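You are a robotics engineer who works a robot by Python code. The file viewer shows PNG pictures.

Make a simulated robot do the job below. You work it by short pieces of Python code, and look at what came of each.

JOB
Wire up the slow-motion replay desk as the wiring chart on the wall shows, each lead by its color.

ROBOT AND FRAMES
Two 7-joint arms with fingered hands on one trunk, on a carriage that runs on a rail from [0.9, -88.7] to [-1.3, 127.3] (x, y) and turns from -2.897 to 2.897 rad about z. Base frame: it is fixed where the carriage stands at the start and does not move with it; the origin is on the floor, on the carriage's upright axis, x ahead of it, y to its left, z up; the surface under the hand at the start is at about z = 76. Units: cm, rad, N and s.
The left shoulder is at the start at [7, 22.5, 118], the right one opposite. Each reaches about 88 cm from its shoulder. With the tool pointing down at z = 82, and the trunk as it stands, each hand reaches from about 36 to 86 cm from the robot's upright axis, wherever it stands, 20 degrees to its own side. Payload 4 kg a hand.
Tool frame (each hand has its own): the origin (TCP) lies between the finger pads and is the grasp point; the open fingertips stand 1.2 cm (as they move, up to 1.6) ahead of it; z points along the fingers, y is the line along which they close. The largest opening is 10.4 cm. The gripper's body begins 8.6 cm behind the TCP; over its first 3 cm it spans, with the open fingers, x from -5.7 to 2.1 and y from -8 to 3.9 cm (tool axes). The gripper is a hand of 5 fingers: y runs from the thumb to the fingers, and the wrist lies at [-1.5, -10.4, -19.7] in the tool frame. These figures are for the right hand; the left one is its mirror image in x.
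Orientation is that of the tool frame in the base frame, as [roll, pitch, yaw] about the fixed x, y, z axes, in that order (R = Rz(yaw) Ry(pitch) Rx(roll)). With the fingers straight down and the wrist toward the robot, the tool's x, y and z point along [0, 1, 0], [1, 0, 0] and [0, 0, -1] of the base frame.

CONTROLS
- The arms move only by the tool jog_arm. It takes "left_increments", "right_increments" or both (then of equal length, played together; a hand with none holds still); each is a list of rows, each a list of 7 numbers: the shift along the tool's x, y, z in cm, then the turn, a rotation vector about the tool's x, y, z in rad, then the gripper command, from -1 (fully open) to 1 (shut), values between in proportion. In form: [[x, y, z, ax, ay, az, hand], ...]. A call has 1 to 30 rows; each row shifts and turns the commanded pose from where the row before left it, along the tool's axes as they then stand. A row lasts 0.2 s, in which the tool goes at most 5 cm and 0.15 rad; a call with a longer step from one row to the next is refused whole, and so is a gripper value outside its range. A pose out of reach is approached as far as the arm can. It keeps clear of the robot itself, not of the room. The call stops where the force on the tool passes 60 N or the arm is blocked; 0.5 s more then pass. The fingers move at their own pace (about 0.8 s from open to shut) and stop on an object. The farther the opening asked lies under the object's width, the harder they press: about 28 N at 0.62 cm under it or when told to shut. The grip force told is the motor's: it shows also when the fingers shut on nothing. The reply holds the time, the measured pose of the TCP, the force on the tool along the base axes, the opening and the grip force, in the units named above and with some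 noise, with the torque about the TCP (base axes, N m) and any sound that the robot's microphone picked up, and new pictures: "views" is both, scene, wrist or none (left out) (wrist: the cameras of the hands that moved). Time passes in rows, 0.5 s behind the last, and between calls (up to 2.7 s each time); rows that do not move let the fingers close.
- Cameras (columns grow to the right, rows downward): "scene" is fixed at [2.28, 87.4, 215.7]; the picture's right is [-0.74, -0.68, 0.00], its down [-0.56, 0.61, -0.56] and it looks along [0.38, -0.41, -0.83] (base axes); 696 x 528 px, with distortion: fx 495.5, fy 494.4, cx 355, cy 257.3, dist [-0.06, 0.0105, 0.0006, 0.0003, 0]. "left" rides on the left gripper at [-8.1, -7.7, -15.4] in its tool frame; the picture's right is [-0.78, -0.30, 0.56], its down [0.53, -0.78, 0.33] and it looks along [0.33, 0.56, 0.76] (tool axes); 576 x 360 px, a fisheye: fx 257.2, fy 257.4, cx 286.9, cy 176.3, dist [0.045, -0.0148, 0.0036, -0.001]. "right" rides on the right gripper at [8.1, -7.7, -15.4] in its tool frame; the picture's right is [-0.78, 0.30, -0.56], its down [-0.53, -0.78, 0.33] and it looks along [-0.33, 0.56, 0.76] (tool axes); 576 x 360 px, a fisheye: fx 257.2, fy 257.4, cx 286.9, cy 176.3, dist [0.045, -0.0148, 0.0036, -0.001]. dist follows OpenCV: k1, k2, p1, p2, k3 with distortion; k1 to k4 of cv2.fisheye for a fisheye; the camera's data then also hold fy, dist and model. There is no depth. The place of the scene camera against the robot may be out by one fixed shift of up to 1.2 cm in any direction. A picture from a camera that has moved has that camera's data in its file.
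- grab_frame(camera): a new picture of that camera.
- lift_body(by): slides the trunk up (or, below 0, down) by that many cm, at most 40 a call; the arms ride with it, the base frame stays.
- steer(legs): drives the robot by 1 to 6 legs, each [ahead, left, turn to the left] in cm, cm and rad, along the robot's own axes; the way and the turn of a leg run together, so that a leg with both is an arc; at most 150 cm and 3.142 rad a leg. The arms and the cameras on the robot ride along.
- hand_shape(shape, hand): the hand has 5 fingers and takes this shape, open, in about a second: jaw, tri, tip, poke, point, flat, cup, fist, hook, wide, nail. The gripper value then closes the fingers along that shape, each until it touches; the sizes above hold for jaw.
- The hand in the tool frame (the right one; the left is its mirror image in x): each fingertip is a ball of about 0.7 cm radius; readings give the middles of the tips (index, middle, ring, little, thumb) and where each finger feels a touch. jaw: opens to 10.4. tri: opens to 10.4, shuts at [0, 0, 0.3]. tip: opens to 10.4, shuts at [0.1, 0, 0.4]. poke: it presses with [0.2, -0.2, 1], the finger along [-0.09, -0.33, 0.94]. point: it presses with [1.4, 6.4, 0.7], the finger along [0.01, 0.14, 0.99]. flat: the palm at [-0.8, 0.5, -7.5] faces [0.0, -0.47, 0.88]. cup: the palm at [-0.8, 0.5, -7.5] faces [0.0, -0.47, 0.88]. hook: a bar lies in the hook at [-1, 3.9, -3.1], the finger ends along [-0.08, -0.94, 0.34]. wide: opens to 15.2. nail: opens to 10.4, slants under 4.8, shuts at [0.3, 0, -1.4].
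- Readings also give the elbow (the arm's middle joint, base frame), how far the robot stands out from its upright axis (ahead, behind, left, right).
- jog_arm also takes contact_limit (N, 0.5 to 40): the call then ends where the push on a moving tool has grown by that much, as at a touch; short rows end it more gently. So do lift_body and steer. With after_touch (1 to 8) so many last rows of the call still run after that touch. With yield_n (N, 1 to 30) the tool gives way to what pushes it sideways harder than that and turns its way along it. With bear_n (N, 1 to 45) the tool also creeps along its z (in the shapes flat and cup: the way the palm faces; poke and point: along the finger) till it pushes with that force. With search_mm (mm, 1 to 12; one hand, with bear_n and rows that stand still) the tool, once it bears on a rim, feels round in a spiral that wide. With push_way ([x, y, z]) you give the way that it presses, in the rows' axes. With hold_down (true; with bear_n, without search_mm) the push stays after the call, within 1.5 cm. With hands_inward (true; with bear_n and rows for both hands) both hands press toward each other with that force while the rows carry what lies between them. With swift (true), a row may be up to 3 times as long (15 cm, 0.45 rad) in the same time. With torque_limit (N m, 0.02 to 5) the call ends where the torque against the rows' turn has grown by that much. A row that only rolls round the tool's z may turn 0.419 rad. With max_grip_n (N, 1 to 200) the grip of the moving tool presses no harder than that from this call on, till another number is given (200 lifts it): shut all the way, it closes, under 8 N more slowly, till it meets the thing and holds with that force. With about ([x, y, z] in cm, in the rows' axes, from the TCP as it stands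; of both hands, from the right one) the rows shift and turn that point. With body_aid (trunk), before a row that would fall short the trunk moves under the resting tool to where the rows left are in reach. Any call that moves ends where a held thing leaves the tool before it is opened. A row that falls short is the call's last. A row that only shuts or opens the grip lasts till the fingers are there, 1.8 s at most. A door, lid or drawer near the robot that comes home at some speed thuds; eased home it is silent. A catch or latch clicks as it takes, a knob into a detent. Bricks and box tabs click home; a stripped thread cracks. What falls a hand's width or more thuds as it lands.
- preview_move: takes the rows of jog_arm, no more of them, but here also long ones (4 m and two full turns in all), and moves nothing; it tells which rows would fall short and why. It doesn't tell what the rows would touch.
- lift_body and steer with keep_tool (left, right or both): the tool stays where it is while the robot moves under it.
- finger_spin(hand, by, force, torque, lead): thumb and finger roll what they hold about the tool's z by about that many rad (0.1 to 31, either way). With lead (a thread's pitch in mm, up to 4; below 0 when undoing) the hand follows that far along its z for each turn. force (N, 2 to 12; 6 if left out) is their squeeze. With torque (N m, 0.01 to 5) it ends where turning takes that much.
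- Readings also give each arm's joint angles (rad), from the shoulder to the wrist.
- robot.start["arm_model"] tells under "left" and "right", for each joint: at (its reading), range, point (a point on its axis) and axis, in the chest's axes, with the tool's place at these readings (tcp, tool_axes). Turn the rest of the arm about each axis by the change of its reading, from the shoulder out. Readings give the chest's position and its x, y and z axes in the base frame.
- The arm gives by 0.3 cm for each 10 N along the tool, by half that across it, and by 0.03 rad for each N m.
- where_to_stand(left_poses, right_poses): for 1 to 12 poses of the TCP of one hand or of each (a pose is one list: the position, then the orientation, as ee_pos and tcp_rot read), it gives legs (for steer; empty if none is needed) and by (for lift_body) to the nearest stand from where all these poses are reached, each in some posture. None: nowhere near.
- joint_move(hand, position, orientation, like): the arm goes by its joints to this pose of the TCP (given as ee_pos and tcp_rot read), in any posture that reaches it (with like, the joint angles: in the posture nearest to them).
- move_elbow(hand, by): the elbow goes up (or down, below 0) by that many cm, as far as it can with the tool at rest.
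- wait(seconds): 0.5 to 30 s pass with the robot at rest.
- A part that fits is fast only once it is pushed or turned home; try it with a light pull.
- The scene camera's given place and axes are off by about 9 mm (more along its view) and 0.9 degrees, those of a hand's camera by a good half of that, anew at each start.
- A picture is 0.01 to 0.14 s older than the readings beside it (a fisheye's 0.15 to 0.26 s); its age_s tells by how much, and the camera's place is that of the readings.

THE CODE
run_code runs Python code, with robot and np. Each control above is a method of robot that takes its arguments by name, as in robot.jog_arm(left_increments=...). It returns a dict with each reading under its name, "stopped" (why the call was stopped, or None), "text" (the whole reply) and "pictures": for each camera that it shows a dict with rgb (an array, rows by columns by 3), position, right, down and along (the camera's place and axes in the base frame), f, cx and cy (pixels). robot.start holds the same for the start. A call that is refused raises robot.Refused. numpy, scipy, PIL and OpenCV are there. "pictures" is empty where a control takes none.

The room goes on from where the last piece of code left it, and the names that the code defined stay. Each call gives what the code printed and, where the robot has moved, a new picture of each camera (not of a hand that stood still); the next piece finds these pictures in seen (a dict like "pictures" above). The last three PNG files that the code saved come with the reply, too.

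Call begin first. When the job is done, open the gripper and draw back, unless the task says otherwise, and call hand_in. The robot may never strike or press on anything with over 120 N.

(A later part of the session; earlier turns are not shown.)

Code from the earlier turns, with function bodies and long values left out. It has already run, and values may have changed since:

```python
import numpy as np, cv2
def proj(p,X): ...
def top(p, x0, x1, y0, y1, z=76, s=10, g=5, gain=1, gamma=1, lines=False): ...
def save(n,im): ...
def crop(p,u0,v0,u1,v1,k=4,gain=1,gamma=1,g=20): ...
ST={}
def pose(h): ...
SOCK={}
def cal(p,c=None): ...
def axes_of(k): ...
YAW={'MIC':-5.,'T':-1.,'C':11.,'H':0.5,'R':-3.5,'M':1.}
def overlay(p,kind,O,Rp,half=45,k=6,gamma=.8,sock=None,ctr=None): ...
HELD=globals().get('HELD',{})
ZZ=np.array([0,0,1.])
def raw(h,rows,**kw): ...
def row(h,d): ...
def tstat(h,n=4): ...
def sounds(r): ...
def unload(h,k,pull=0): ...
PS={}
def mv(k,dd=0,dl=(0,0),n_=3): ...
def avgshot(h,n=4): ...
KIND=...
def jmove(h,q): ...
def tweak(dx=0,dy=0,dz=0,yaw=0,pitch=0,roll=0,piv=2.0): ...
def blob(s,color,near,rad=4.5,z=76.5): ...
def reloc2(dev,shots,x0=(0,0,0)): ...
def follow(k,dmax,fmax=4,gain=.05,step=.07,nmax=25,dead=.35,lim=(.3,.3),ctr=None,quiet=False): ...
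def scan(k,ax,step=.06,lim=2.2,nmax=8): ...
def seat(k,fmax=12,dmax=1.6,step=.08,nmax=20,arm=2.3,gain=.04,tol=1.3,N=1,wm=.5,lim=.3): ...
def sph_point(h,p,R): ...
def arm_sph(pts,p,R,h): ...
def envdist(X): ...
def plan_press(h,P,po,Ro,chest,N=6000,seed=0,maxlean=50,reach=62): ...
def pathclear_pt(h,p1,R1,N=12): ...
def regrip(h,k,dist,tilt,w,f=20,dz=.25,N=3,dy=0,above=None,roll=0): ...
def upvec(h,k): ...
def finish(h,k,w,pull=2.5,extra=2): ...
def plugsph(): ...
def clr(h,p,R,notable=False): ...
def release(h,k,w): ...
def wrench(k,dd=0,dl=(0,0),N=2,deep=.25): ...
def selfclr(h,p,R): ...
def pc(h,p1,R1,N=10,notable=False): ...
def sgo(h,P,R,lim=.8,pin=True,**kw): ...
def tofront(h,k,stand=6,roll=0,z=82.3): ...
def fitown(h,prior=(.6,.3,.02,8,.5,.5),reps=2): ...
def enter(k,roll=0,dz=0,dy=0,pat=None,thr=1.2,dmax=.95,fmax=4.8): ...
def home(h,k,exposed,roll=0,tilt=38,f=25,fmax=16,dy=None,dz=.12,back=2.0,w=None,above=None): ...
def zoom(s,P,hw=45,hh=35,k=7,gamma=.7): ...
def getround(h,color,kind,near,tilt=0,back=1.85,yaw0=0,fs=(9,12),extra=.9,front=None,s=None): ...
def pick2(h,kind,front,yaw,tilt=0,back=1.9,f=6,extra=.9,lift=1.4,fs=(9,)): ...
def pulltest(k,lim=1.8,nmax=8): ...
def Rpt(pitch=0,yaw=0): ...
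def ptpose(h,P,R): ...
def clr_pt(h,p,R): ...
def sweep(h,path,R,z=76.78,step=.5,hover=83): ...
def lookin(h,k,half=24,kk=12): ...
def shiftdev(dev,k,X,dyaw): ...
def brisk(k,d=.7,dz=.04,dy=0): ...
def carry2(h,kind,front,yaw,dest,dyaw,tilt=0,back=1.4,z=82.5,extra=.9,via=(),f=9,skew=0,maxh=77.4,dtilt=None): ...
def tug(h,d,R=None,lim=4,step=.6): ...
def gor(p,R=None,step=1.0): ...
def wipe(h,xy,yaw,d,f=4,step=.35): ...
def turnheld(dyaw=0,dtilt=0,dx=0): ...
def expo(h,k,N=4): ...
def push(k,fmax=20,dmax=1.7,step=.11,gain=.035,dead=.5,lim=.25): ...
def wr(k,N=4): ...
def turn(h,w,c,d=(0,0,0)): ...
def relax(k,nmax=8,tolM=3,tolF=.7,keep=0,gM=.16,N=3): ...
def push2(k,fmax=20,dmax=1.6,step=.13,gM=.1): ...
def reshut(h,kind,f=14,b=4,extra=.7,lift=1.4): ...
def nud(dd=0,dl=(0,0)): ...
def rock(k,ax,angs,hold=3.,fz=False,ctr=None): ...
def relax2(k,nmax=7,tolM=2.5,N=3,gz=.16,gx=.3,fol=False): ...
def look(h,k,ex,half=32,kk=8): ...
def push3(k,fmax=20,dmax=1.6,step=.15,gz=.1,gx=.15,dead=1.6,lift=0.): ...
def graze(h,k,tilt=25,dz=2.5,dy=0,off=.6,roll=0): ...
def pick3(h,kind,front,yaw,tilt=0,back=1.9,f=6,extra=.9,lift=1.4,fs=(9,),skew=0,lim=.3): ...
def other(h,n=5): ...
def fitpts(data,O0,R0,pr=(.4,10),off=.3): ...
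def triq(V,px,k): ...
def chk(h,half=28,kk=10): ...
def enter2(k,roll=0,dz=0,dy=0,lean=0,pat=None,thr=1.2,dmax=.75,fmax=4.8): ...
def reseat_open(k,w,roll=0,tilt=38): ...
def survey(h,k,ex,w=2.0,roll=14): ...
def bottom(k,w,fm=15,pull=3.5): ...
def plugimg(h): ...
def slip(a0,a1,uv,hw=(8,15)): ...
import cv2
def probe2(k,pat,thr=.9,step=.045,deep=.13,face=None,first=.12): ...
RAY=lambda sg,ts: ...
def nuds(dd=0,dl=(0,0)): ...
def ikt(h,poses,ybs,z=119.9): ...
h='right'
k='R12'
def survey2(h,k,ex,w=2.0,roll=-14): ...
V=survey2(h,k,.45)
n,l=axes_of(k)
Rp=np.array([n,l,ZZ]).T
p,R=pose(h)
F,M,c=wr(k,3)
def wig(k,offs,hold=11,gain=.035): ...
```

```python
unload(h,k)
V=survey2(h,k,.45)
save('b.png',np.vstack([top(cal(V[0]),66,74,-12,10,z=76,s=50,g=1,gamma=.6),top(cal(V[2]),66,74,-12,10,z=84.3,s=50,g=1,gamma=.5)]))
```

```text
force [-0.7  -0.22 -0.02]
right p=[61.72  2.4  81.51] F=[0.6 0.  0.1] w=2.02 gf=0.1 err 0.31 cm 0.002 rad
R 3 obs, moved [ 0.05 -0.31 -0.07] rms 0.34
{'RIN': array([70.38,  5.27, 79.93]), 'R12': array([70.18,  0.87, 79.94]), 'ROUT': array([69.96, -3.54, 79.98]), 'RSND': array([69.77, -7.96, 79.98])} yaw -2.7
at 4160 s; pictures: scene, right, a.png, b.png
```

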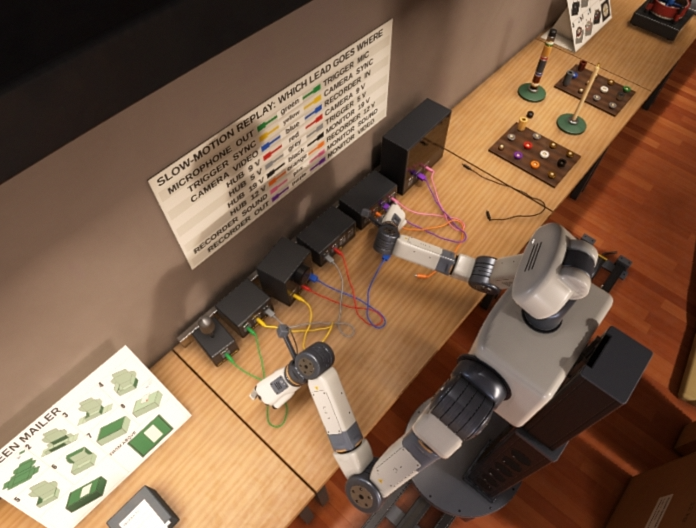

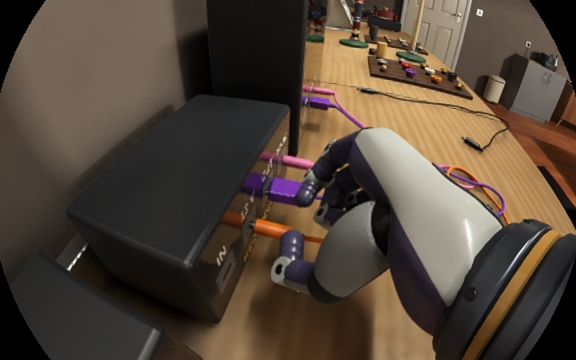

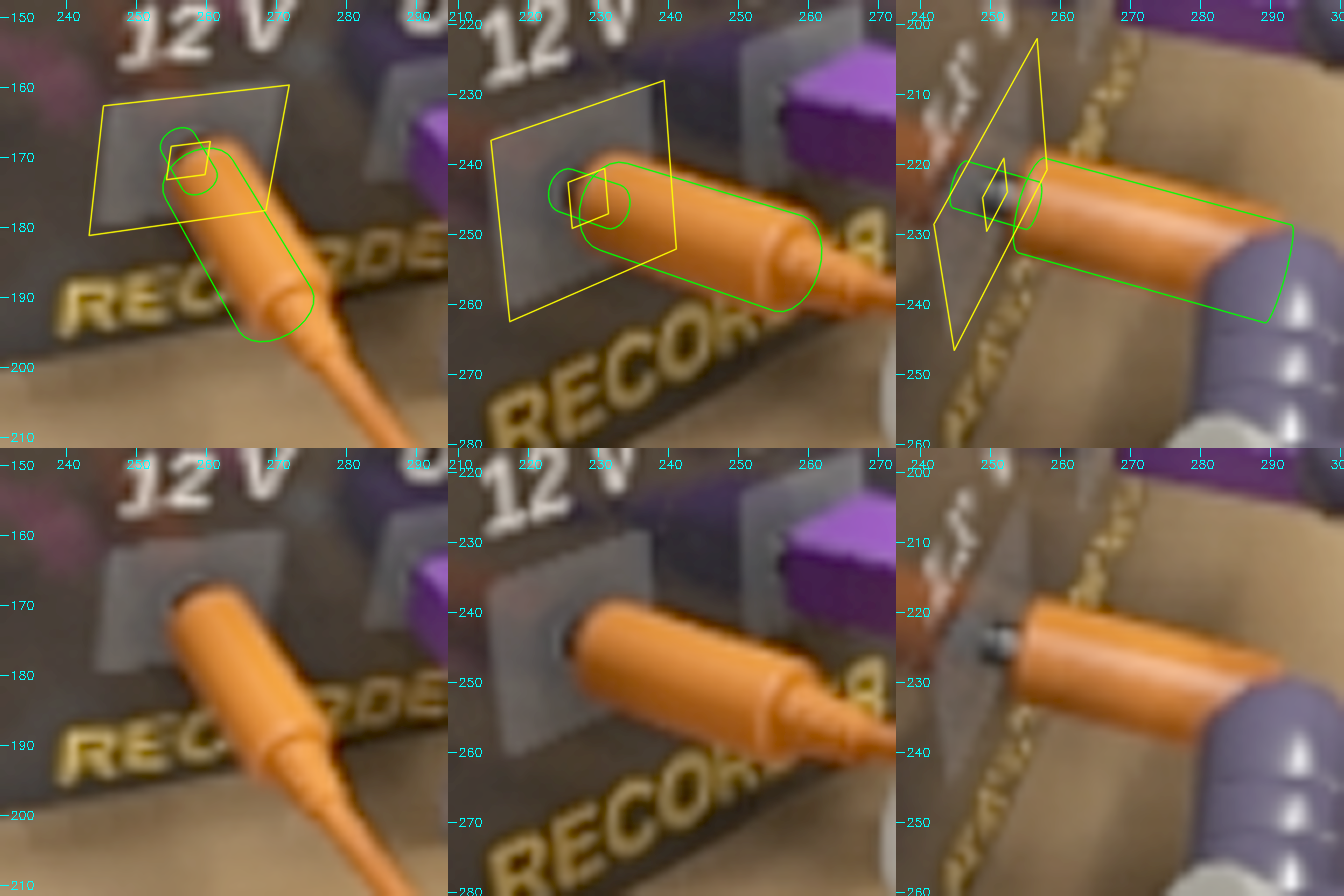

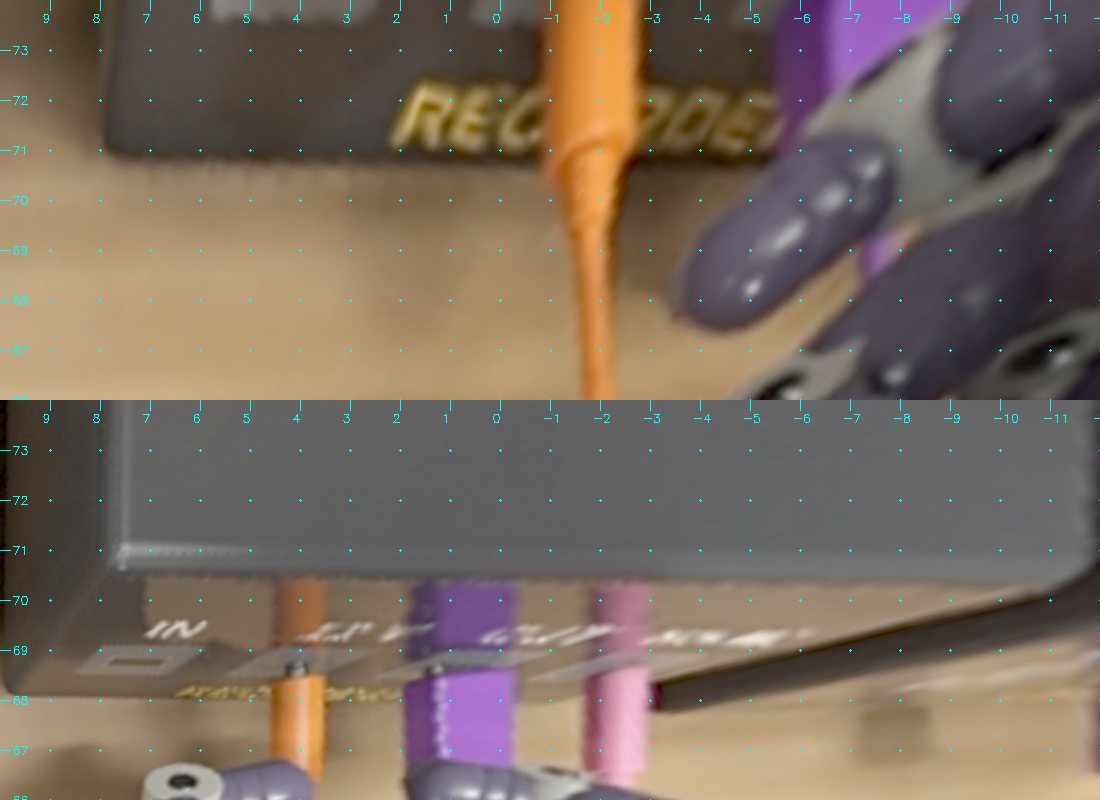

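```python
shiftdev('R','RIN',SOCK['RIN'],1.9);n,l=axes_of(k);print(SOCK[k],YAW['R'])
regrip(h,k,2.55,38,2.0,f=40,dz=-.16,dy=0,roll=-14,N=5);tstat(h,3)
relax2(k,gx=.0)
save('a.png',look(h,k,.42))
```

```text
[70.32  0.87 79.94] -0.7622604321981572
right p=[68.45  0.53 78.5 ] F=[-0.74 -0.37  1.29] w=0.32 gf=28.0 | right_touch: [[0.34, 0.38, -1.29], -, -, -, [0.15, -0.81, -1.5]]
touch [ 0.43  0.42 -1.26  0.2  -0.78 -1.52] w,gf [ 0.32 28.17] tips [ 0.37  0.83 -1.26  0.16 -1.23 -1.57] others []
F [-0.4 -0.6  1.5] M [ 1.8 -2.5 -3. ] turned [0. 0.]
F [-0.6 -0.8  1.3] M [ 1.4 -1.8 -3.2] turned [ 0.  -0.5]
F [ 0.3 -0.2  0.8] M [-0.4  1.4 -1.6] turned [ 0. -1.]
at 4177 s; pictures: scene, right, a.png
```

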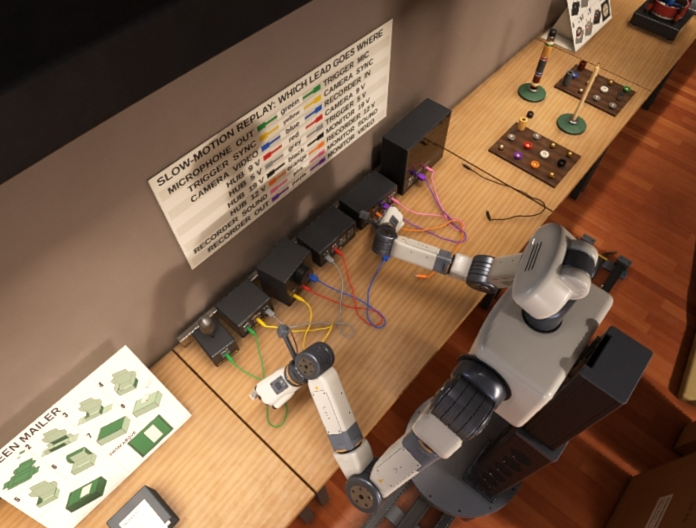

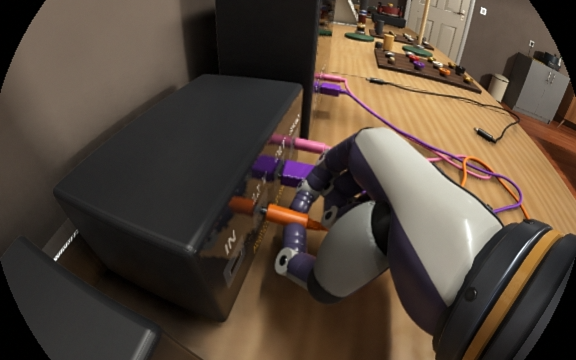

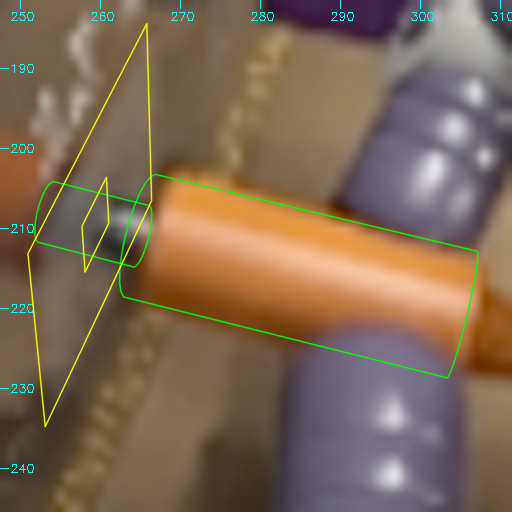

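```python
snap=push3(k,fmax=19,gx=0,gz=.05,dmax=1.2,dead=1.2);print(snap);tstat(h,2)
save('a.png',look(h,k,.0))
```

```text
d 0.15 [0. 0.] F [-2.2 -0.4  0.6] M [-0. -2. -3.] w 0.33
d 0.30 [ 0.  -0.2] F [-3.9 -1.3  1.8] M [ 2. -1. -1.] w 0.34
d 0.45 [ 0.  -0.2] F [-6.  -1.   1.6] M [-0. -1. -3.] w 0.33
d 0.60 [ 0.  -0.3] F [-8.9 -0.7  0.6] M [ 5. -0. -5.] w 0.33
d 0.75 [ 0.  -0.6] F [-13.5  -1.7   0.6] M [ 2. -2. -9.] w 0.37
d 0.90 [ 0. -1.] F [-15.9  -2.1   0. ] M [-2. -4.  0.] w 0.38
d 1.05 [ 0. -1.] F [-16.9  -1.1   1.3] M [ 3. -6. -7.] w 0.38
d 1.20 [ 0.  -1.4] F [-18.7  -1.2  -0. ] M [  3.  -6. -10.] w 0.39
False
touch [ 0.41  0.52 -1.38 -0.05 -0.67 -1.6 ] w,gf [ 0.39 28.2 ] tips [ 0.37  0.83 -1.26  0.03 -1.08 -1.67] others []
at 4189 s; pictures: scene, right, a.png
```

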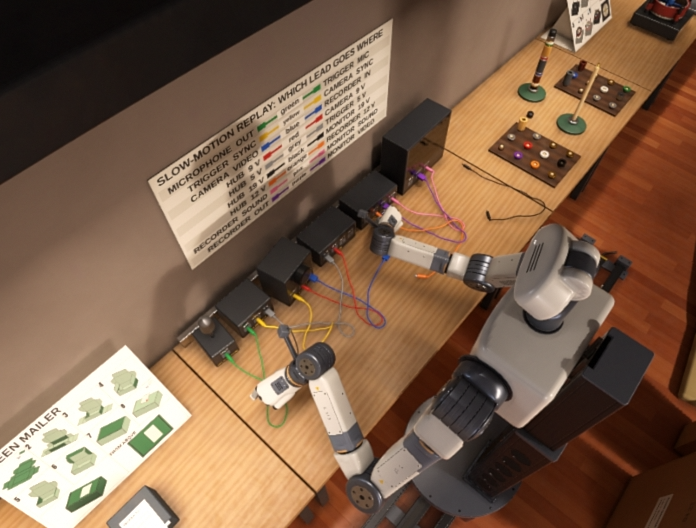

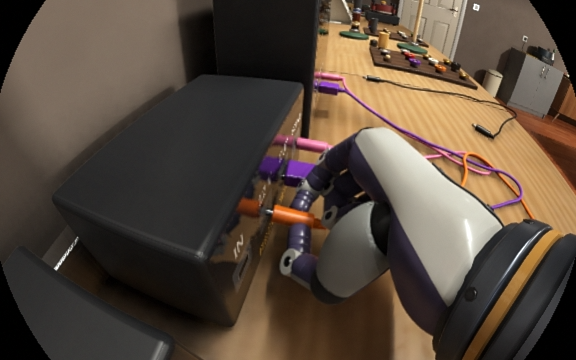

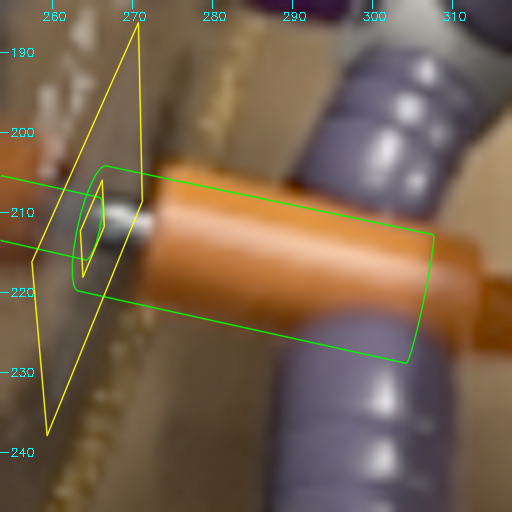

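```python
PS.update(d=0,lat=np.zeros(2),snap=False)
nud(-.2)
def twist(k,angs,hold=13,gl=.03):
    h=HELD['h'];n,l=axes_of(k);cur=0;F=PS['F'];Ms=np.zeros(3)
    for a in angs:
        p,R=pose(h);c=R@np.array(ST[h+'_fingertips'])[[0,4]].mean(0)
        dd=float(np.clip((hold+F[0])*.035,-.1,.12));s=np.clip(np.array([-Ms[2],Ms[1]])/2.5*gl,-.04,.04)
        r=turn(h,n*(a-cur),c,n*dd+l*s[0]+ZZ*s[1]);cur=a;PS['d']+=dd;PS['lat']=PS['lat']+s
        if sounds(r): print(sounds(r));PS['snap']=True
        Fs=[];M_=[]
        for i in range(3):
            r=raw(h,[row(h,0*n)]);Fs.append(r[h+'_wrist_force']);M_.append(np.array(r[h+'_moment'])*100)
            if sounds(r): print(sounds(r));PS['snap']=True
        B=np.array([n,l,ZZ]);F=np.mean(Fs,0);M=B@(np.mean(M_,0)-np.cross(c,F));F=B@F;Ms=M+np.array([0,2.4*F[2],-2.4*F[1]]);PS['F']=F
        print('roll',a,'d %.2f dc %.2f'%(PS['d'],PS['d']+F[0]/22),PS['lat'].round(2),'F',F.round(1),'Ms',Ms.round(0),'w',ST[h+'_gripper_width'])
        if PS['snap']: break
    return cur
cur=twist(k,[0,-3,-6,-9,-12,-8,-4,0,3,0,-4,-8,-4,0])
tstat(h,2);save('a.png',look(h,k,.0))
```

```text
d -0.20 dc -1.00 [0. 0.] F [-14.3  -1.7   0.8] M [0.03, -0.18, -0.01] w 0.4
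roll 0 d -0.25 dc -0.89 [0. 0.] F [-14.2  -1.1   1.1] Ms [ 1.  0. -2.] w 0.4
roll -3 d -0.29 dc -0.83 [0.02 0.  ] F [-11.9  -1.6  -0.1] Ms [ 4. -1. -3.] w 0.34
roll -6 d -0.25 dc -0.83 [ 0.06 -0.  ] F [-12.9  -0.6  -0.6] Ms [ 6. -3. -2.] w 0.34
roll -9 d -0.24 dc -0.82 [ 0.08 -0.04] F [-12.6  -2.2   0.9] Ms [ 4. -3. -4.] w 0.34
roll -12 d -0.23 dc -0.76 [ 0.12 -0.08] F [-11.5  -3.4   0.5] Ms [ 5. -4. -2.] w 0.34
roll -8 d -0.18 dc -0.78 [ 0.14 -0.12] F [-13.1  -3.3   1.8] Ms [-1. -2. -2.] w 0.38
roll -4 d -0.18 dc -0.77 [ 0.16 -0.15] F [-13.   -2.9   1.9] Ms [-2.  3. -4.] w 0.38
roll 0 d -0.18 dc -0.73 [ 0.2  -0.12] F [-12.   -3.2   1. ] Ms [-1.  1. -4.] w 0.37
roll 3 d -0.15 dc -0.75 [ 0.24 -0.1 ] F [-13.2  -4.1   1.1] Ms [-4.  2. -3.] w 0.37
roll 0 d -0.15 dc -0.83 [ 0.28 -0.08] F [-14.8  -3.    0.1] Ms [ 4. -1. -2.] w 0.39
roll -4 d -0.22 dc -0.79 [ 0.3  -0.09] F [-12.7  -2.8   0.6] Ms [ 5.  2. -2.] w 0.41
roll -8 d -0.21 dc -0.80 [ 0.33 -0.06] F [-13.1  -3.5  -0.2] Ms [ 4. -0. -1.] w 0.37
roll -4 d -0.21 dc -0.79 [ 0.34 -0.07] F [-12.7  -3.8   0.8] Ms [-2.  1. -0.] w 0.37
roll 0 d -0.20 dc -0.77 [ 0.34 -0.05] F [-12.5  -3.9  -0.1] Ms [ 0.  1. -1.] w 0.37
touch [ 0.45  0.51 -1.38  0.18 -0.58 -1.7 ] w,gf [ 0.37 27.75] tips [ 0.25  0.86 -1.27  0.12 -1.05 -1.64] others []
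at 4212 s; pictures: scene, a.png
```

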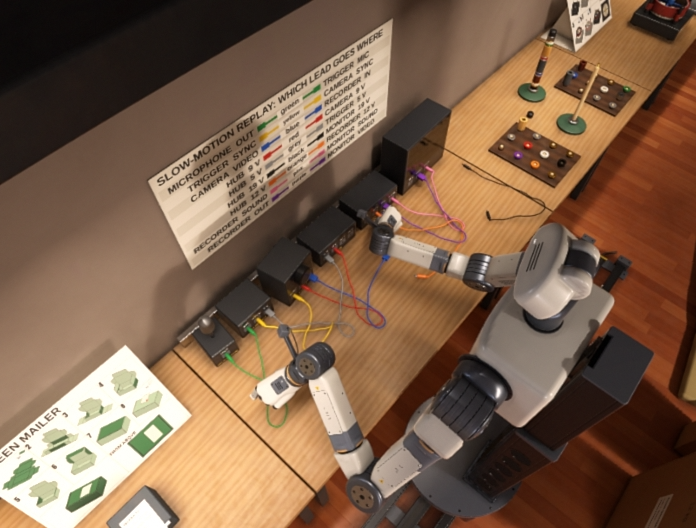

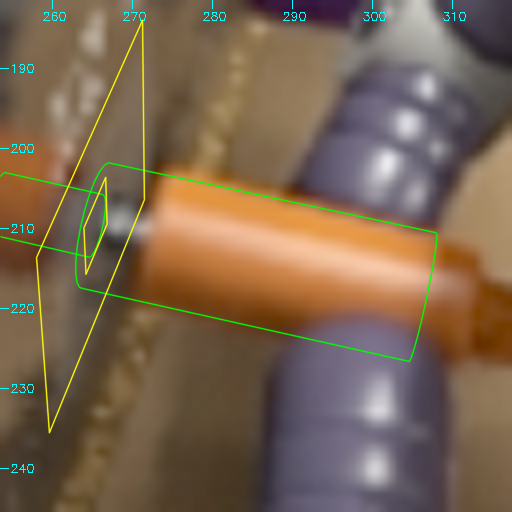

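```python
unload(h,k);mv(k,0);PS.update(d=0,lat=np.zeros(2),snap=False)
print(wr(k,3)[:2])
cur=twist(k,[0,-3,-6,-9,-6,-3,0,3,6,3,0],hold=0,gl=.02)
print(wr(k,3)[:2]);save('a.png',look(h,k,.42))
```

```text
force [0.8  0.25 0.6 ]
(array([1.23, 0.61, 0.99]), array([-0.55,  1.89,  1.76]))
roll 0 d 0.04 dc 0.05 [0. 0.] F [0.2 0.3 1.2] Ms [-2. -0. -1.] w 0.3
roll -3 d 0.05 dc 0.05 [ 0.01 -0.  ] F [0.1 0.6 0.2] Ms [-0.  2. -2.] w 0.3
roll -6 d 0.05 dc 0.04 [0.03 0.02] F [-0.2 -0.6  0.2] Ms [ 1. -1.  2.] w 0.3
roll -9 d 0.05 dc 0.06 [0.01 0.01] F [ 0.3 -0.8  0.4] Ms [-0.  1.  1.] w 0.3
roll -6 d 0.06 dc 0.05 [0.01 0.02] F [-0.1 -0.9  0.5] Ms [-2.  1. -3.] w 0.27
roll -3 d 0.06 dc 0.06 [0.03 0.03] F [ 0.1 -0.9  0.4] Ms [-2.  1. -2.] w 0.27
roll 0 d 0.06 dc 0.03 [0.05 0.03] F [-0.6 -1.1  0.5] Ms [ 1.  0. -0.] w 0.27
roll 3 d 0.04 dc 0.00 [0.05 0.04] F [-0.8 -0.8  0. ] Ms [-1.  3.  3.] w 0.25
roll 6 d 0.01 dc 0.01 [0.03 0.06] F [-0.  -0.3  0.7] Ms [-4.  2. -1.] w 0.25
roll 3 d 0.01 dc -0.00 [0.04 0.07] F [-0.3  0.  -0.3] Ms [3. 1. 0.] w 0.26
roll 0 d 0.00 dc -0.01 [0.04 0.08] F [-0.1 -0.6  0.4] Ms [1. 1. 2.] w 0.26
(array([-0.22, -0.12,  0.  ]), array([-1.15,  1.56, -2.19]))
at 4238 s; pictures: scene, right, a.png
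```

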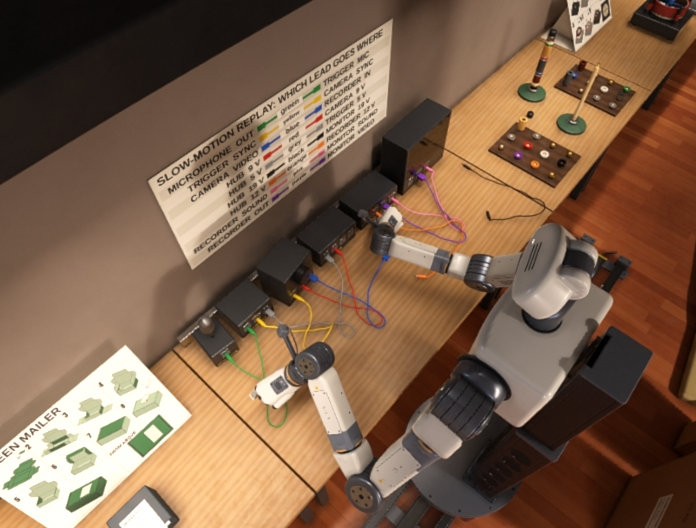

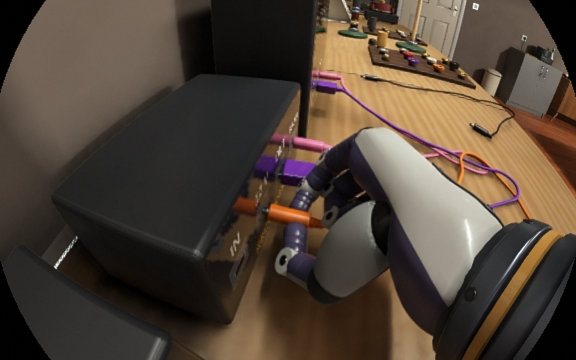

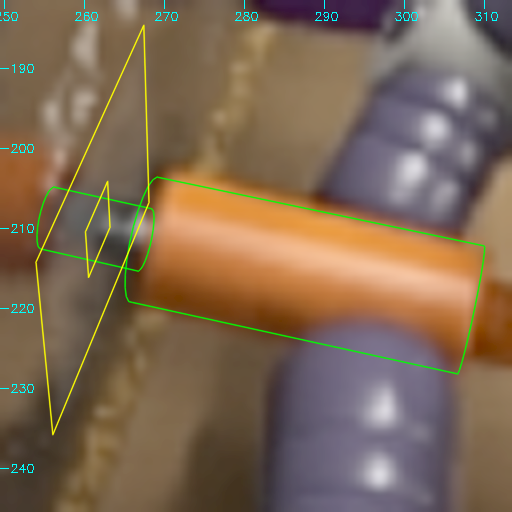

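```python
PS.update(d=0,lat=np.zeros(2),snap=False)
def step2(k,dd,dl=(0,0),N=2):
    h=HELD['h'];n,l=axes_of(k);mv(k,dd,dl,2);F,M,c=wr(k,N);PS['F']=F;Ms=M+np.array([0,2.2*F[2],-2.2*F[1]])
    print('d %.2f dc %.2f'%(PS['d'],PS['d']+F[0]/22),PS['lat'].round(2),'F',F.round(1),'M',M.round(0),'Ms',Ms.round(0),'SNAP' if PS['snap'] else '');return F,M,Ms
for i in range(8): step2(k,-.09)
save('a.png',look(h,k,1.15,half=36))
```

```text
d -0.09 dc 0.02 [0. 0.] F [ 2.5  0.1 -0.1] M [1. 3. 1.] Ms [1. 3. 1.] 
d -0.18 dc -0.07 [0. 0.] F [ 2.4  0.3 -0.1] M [-1.  3.  0.] Ms [-1.  3. -0.] 
d -0.27 dc -0.07 [0. 0.] F [4.4 0.6 0.1] M [-4. -1.  1.] Ms [-4. -1. -0.] 
d -0.36 dc -0.21 [0. 0.] F [3.4 0.9 0. ] M [-1.  2.  3.] Ms [-1.  2.  1.] 
d -0.45 dc -0.46 [0. 0.] F [-0.2 -0.8 -0. ] M [ 2.  2. -3.] Ms [ 2.  2. -1.] 
d -0.54 dc -0.55 [0. 0.] F [-0.2 -0.2 -0.1] M [ 1.  0. -1.] Ms [ 1.  0. -0.] 
d -0.63 dc -0.63 [0. 0.] F [-0.1 -0.1 -0.1] M [ 0.  1. -2.] Ms [ 0.  1. -1.] 
d -0.72 dc -0.72 [0. 0.] F [-0.1 -0.2 -0.2] M [-3.  0.  2.] Ms [-3. -0.  3.]
at 4253 s; pictures: scene, right, a.png
```

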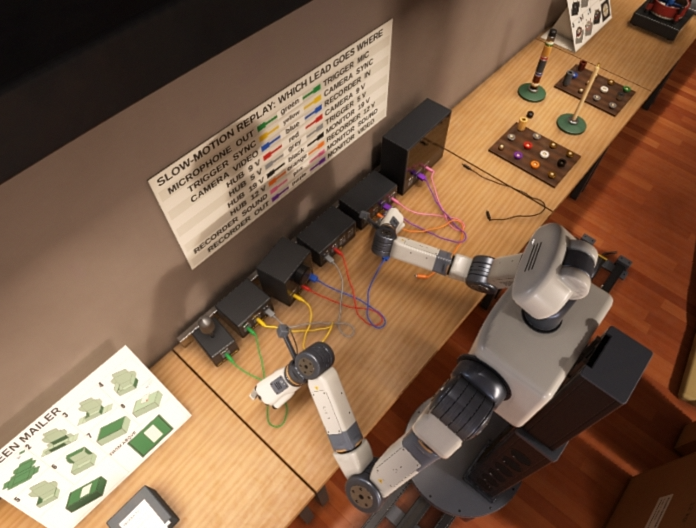

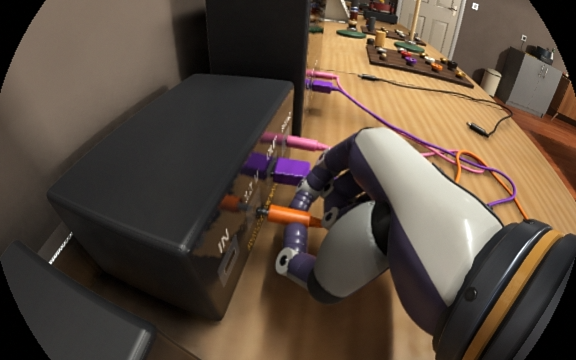

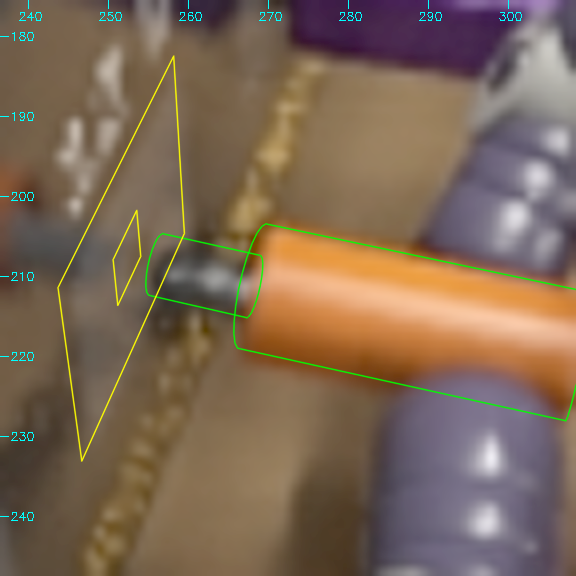

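```python
mv(k,.2)
for i in range(14):
    F,M,Ms=step2(k,.09)
    if PS['snap'] or -F[0]>12: break
save('a.png',look(h,k,.42,half=36))
```

```text
d -0.43 dc -0.43 [0. 0.] F [-0.  -0.1 -0.1] M [-2.  0.  0.] Ms [-2. -0.  1.] 
d -0.34 dc -0.35 [0. 0.] F [-0.2 -1.  -0.2] M [-1. -3. -4.] Ms [-1. -3. -2.] 
d -0.25 dc -0.32 [0. 0.] F [-1.6 -1.7  0.1] M [-1. -0. -4.] Ms [-1.  0. -0.] 
d -0.16 dc -0.23 [0. 0.] F [-1.6 -1.8 -0. ] M [ 2.  1. -5.] Ms [ 2.  1. -1.] 
d -0.07 dc -0.24 [0. 0.] F [-3.8 -2.1 -0.1] M [-0.  1. -5.] Ms [-0.  1. -0.] 
d 0.02 dc -0.13 [0. 0.] F [-3.4 -2.2 -0. ] M [ 1.  2. -5.] Ms [1. 2. 0.] 
d 0.11 dc -0.10 [0. 0.] F [-4.6 -2.3 -0. ] M [ 1.  0. -7.] Ms [ 1.  0. -2.] 
d 0.20 dc -0.11 [0. 0.] F [-6.8 -2.3  0.4] M [ 1. -0. -7.] Ms [ 1.  1. -1.] 
d 0.29 dc -0.06 [0. 0.] F [-7.6 -2.8 -0.2] M [-0. -3. -7.] Ms [-0. -3. -1.] 
d 0.38 dc -0.01 [0. 0.] F [-8.7 -2.2  0.1] M [ 1. -2. -7.] Ms [ 1. -2. -3.] 
d 0.47 dc 0.03 [0. 0.] F [-9.8 -3.8 -0.1] M [ -1.  -2. -10.] Ms [-1. -2. -2.] 
d 0.56 dc 0.09 [0. 0.] F [-10.3  -2.9   0.4] M [-1.  1. -9.] Ms [-1.  2. -2.] 
d 0.65 dc 0.14 [0. 0.] F [-11.1  -3.1   0.1] M [ 3. -0. -5.] Ms [ 3. -0.  2.] 
d 0.74 dc 0.14 [0. 0.] F [-13.2  -2.9  -0.1] M [-1. -2. -9.] Ms [-1. -2. -3.]
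at 4279 s; pictures: scene, right, a.png
```

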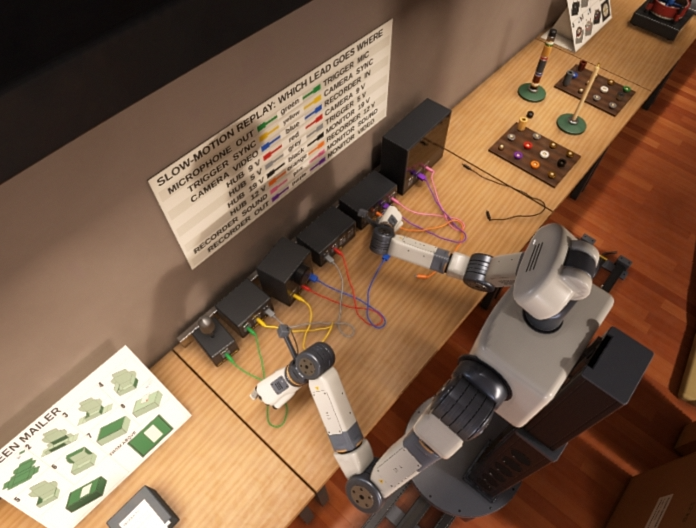

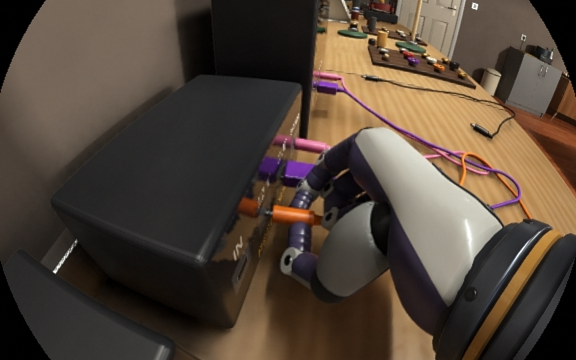

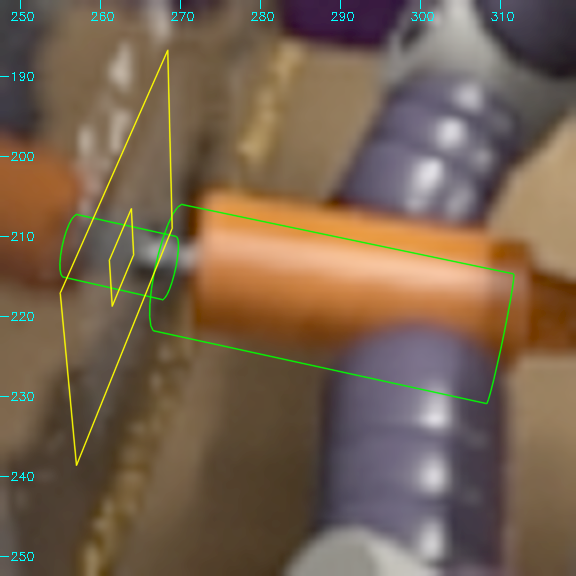

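```python
def plugang(h,k,a=None,ex=.45,col='orange',show=False):
    a=a or avgshot(h,3);c=cal(a);n,l=axes_of(k);P0=SOCK[k]-n*ex
    v=P0-n*1.-c['position'];v-=n*(v@n);v/=np.linalg.norm(v);s=np.cross(n,v)
    if s[2]<0: s=-s
    im=cv2.cvtColor(a['rgb'],cv2.COLOR_RGB2LAB).astype(np.float32);ts=np.arange(-.2,3.3,.05);ss=np.arange(-1.1,1.1,.02)
    X=P0[None,None]-ts[None,:,None]*n+ss[::-1][:,None,None]*s;uv=np.array([proj(c,x) for x in X.reshape(-1,3)]).reshape(len(ss),len(ts),2).astype(np.float32)
    W=cv2.remap(a['rgb'],uv[...,0],uv[...,1],cv2.INTER_CUBIC);W=cv2.resize(W,(len(ts)*10,len(ss)*4),interpolation=cv2.INTER_CUBIC);W=(255*(W/255.)**.6).astype(np.uint8).copy()
    for y in(-.55,0,.55): cv2.line(W,(0,int((1.1-y)*200)),(W.shape[1],int((1.1-y)*200)),(0,255,0),1)
    return W,s@l,s[2],v@l,v[2]
W,*dirs=plugang(h,k);print(np.round(dirs,2))
F,M,Ms=step2(k,-.2);L=[W]
for dl in((-.08,0),(-.08,0),(-.08,0)):
    F,M,Ms=step2(k,0,dl);L.append(plugang(h,k)[0])
save('a.png',np.vstack([np.hstack(L[:2]),np.hstack(L[2:])]))
```

```text
[-0.78  0.63 -0.63 -0.78]
d 0.54 dc 0.17 [0. 0.] F [-8.2 -2.8  0.2] M [-1.  0. -8.] Ms [-1.  1. -1.] 
d 0.54 dc 0.11 [-0.08  0.  ] F [-9.4 -1.9 -0. ] M [  1.  -0. -10.] Ms [ 1. -0. -5.] 
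d 0.54 dc 0.16 [-0.16  0.  ] F [-8.3 -1.  -0.3] M [-1.  0. -5.] Ms [-1. -1. -3.] 
d 0.54 dc 0.10 [-0.24  0.  ] F [-9.7  0.4 -0.2] M [-0. -2. -5.] Ms [-0. -3. -6.]
at 4285 s; pictures: scene, a.png
```

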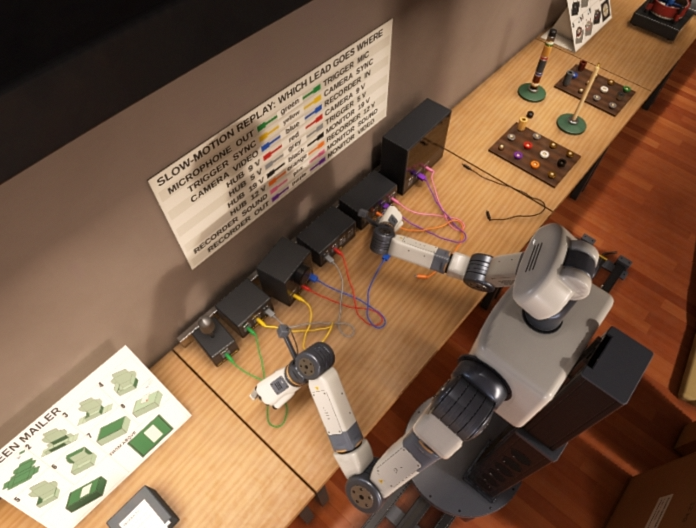

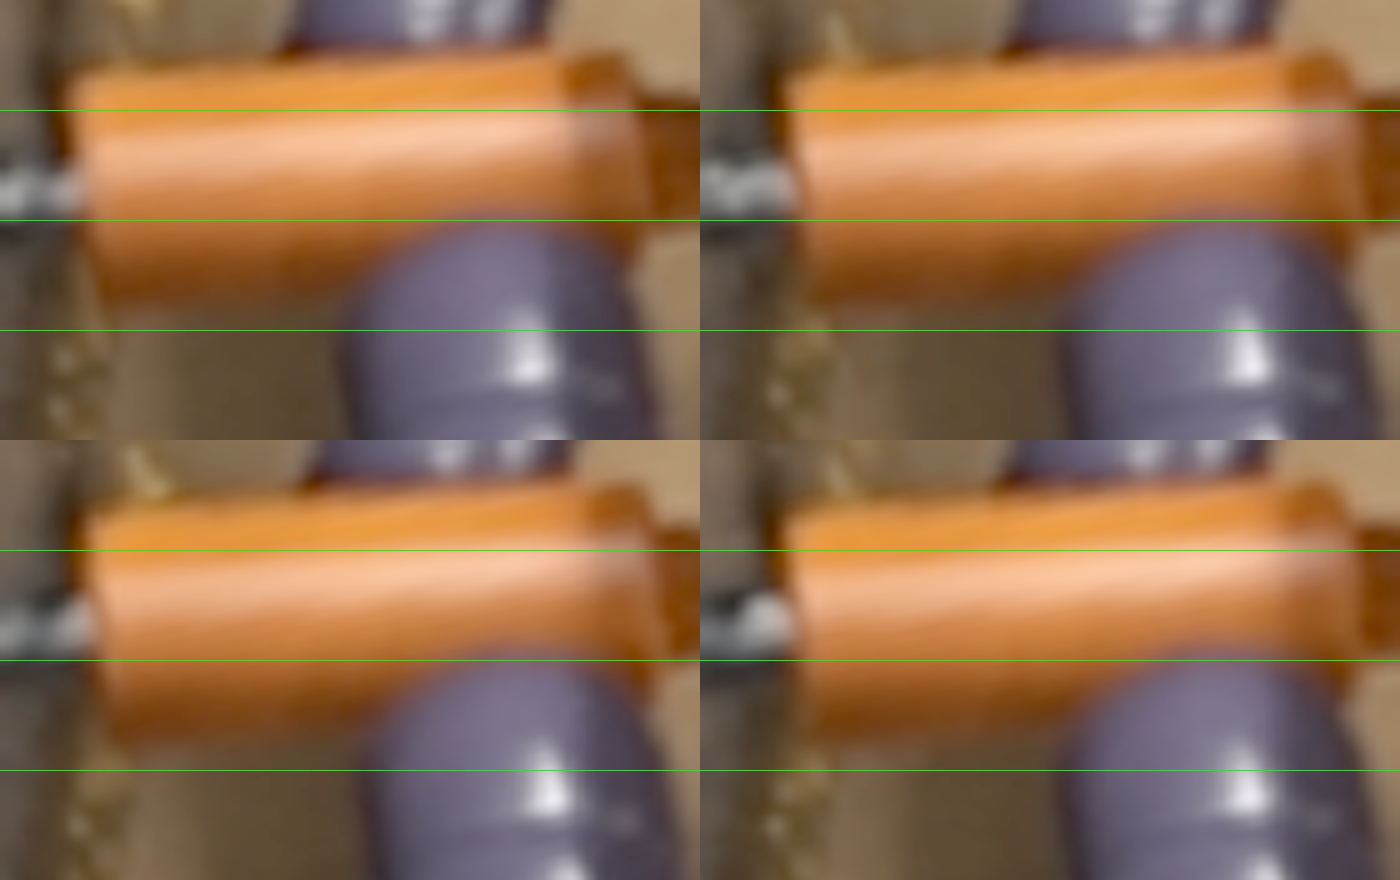

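```python
L=[]
step2(k,0,(.1,0))
for dl in((0,-.08),(0,-.08),(0,-.08),(0,-.08)):
    F,M,Ms=step2(k,float(np.clip((10+PS['F'][0])*.04,-.1,.1)),dl);L.append(plugang(h,k)[0])
    if PS['snap']: break
while len(L)<4: L.append(L[-1])
save('a.png',np.vstack([np.hstack(L[:2]),np.hstack(L[2:])]))
```

```text
d 0.54 dc 0.16 [-0.14  0.  ] F [-8.4 -0.5  0. ] M [ 3.  1. -4.] Ms [ 3.  1. -3.] 
d 0.60 dc 0.22 [-0.14 -0.08] F [-8.4 -1.1 -0.1] M [-0.  1. -7.] Ms [-0.  0. -4.] 
d 0.67 dc 0.18 [-0.14 -0.16] F [-10.7  -0.7   0. ] M [-2.  1. -9.] Ms [-2.  1. -8.] 
d 0.64 dc 0.21 [-0.14 -0.24] F [-9.5 -1.7 -0.1] M [ 0. -1. -6.] Ms [ 0. -1. -2.] 
d 0.66 dc 0.28 [-0.14 -0.32] F [-8.4 -0.4  0.4] M [-4.  2. -8.] Ms [-4.  2. -7.]
at 4294 s; pictures: scene, a.png
```

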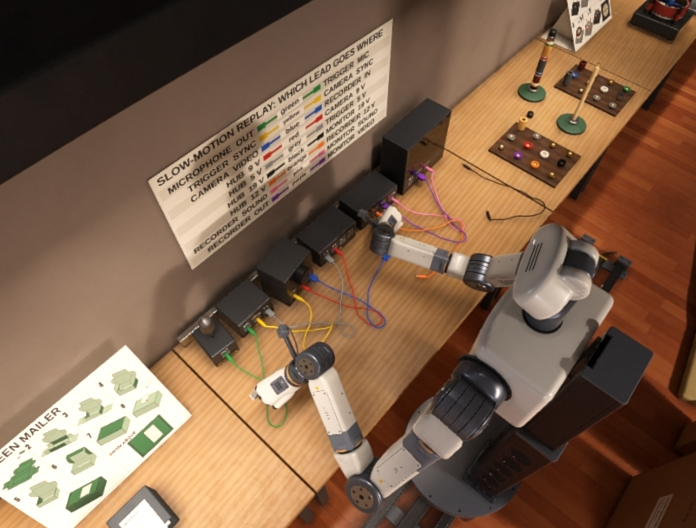

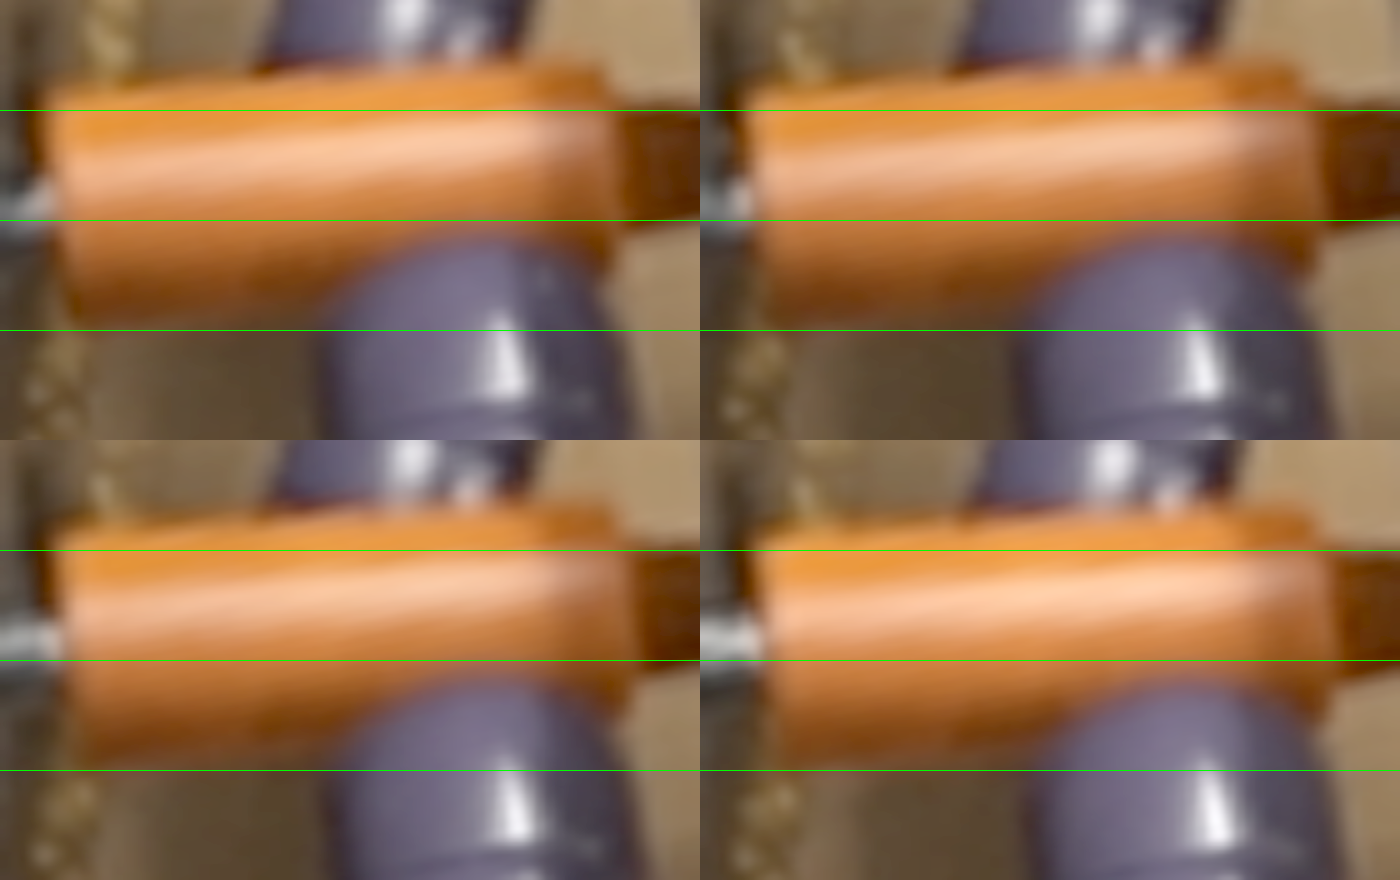

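```python
def swing(k,seq,hold=10,ex=.45,pics=False):
    h=HELD['h'];n,l=axes_of(k);cur=np.zeros(2);F=PS['F'];L=[]
    for a in seq:
        a=np.array(a,float);p,R=pose(h);c=R@np.array(ST[h+'_fingertips'])[[0,4]].mean(0)+n*2.7
        dd=float(np.clip((hold+F[0])*.035,-.1,.12));w=a-cur;cur=a
        r=turn(h,ZZ*w[0]+l*w[1],c,n*dd);PS['d']+=dd
        if sounds(r): print(sounds(r));PS['snap']=True
        mv(k,0,n_=1) if False else None
        Fs=[];M_=[];c=c-n*2.7
        for i in range(3):
            r=raw(h,[row(h,0*n)]);Fs.append(r[h+'_wrist_force']);M_.append(np.array(r[h+'_moment'])*100)
            if sounds(r): print(sounds(r));PS['snap']=True
        B=np.array([n,l,ZZ]);F=np.mean(Fs,0);M=B@(np.mean(M_,0)-np.cross(c,F));F=B@F;Ms=M+np.array([0,2.7*F[2],-2.7*F[1]]);PS['F']=F
        print(a,'d %.2f dc %.2f'%(PS['d'],PS['d']+F[0]/22),'F',F.round(1),'Ms',Ms.round(0),'w',ST[h+'_gripper_width'])
        if pics: L.append(cv2.resize(plugang(h,k)[0],None,fx=.5,fy=.5))
        if PS['snap']: break
    if pics:
        while len(L)%4: L.append(L[-1]*0)
        save('a.png',np.vstack([np.hstack(L[i:i+4]) for i in range(0,len(L),4)]))
    return cur
cur=swing(k,[(-1.5,0),(-3,0),(-4.5,0),(-6,0),(-6,-2),(-6,-4),(-4.5,-4),(-3,-4),(-3,-2),(-3,0),(-3,2),(-3,0)],pics=True)
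```

```text
[-1.5  0. ] d 0.72 dc 0.34 F [-8.2 -0.9 -0. ] Ms [-4.  0. -2.] w 0.26
[-3.  0.] d 0.78 dc 0.30 F [-10.4  -1.3  -0.3] Ms [ 0. -1. -0.] w 0.26
[-4.5  0. ] d 0.76 dc 0.36 F [-8.9 -2.8 -0.2] Ms [-1. -2.  2.] w 0.26
[-6.  0.] d 0.80 dc 0.43 F [-8.3 -2.5  0.5] Ms [-5.  8. -0.] w 0.03
[-6. -2.] d 0.86 dc 0.56 F [-6.7 -1.7 -1. ] Ms [-3. 15. -1.] w 0.03
[-6. -4.] d 0.98 dc 0.63 F [-7.5 -0.6 -1.2] Ms [-1. 16. -5.] w 0.03
[-4.5 -4. ] d 1.06 dc 0.71 F [-7.8 -2.7 -3.3] Ms [-4. 11. -1.] w 0.03
[-3. -4.] d 1.14 dc 0.73 F [-9.  -2.  -2.9] Ms [-5.  9. -6.] w 0.03
[-3. -2.] d 1.17 dc 0.77 F [-9.  -2.3 -4.1] Ms [-1.  2.  1.] w 0.03
[-3.  0.] d 1.21 dc 0.81 F [-8.7 -1.9 -4.3] Ms [-3. -0.  3.] w 0.03
[-3.  2.] d 1.25 dc 0.79 F [-10.1  -3.3  -4.6] Ms [-2. -2.  6.] w 0.03
[-3.  0.] d 1.25 dc 0.87 F [-8.3 -2.5 -4. ] Ms [-2.  6.  2.] w 0.03
at 4313 s; pictures: scene, right, a.png
```

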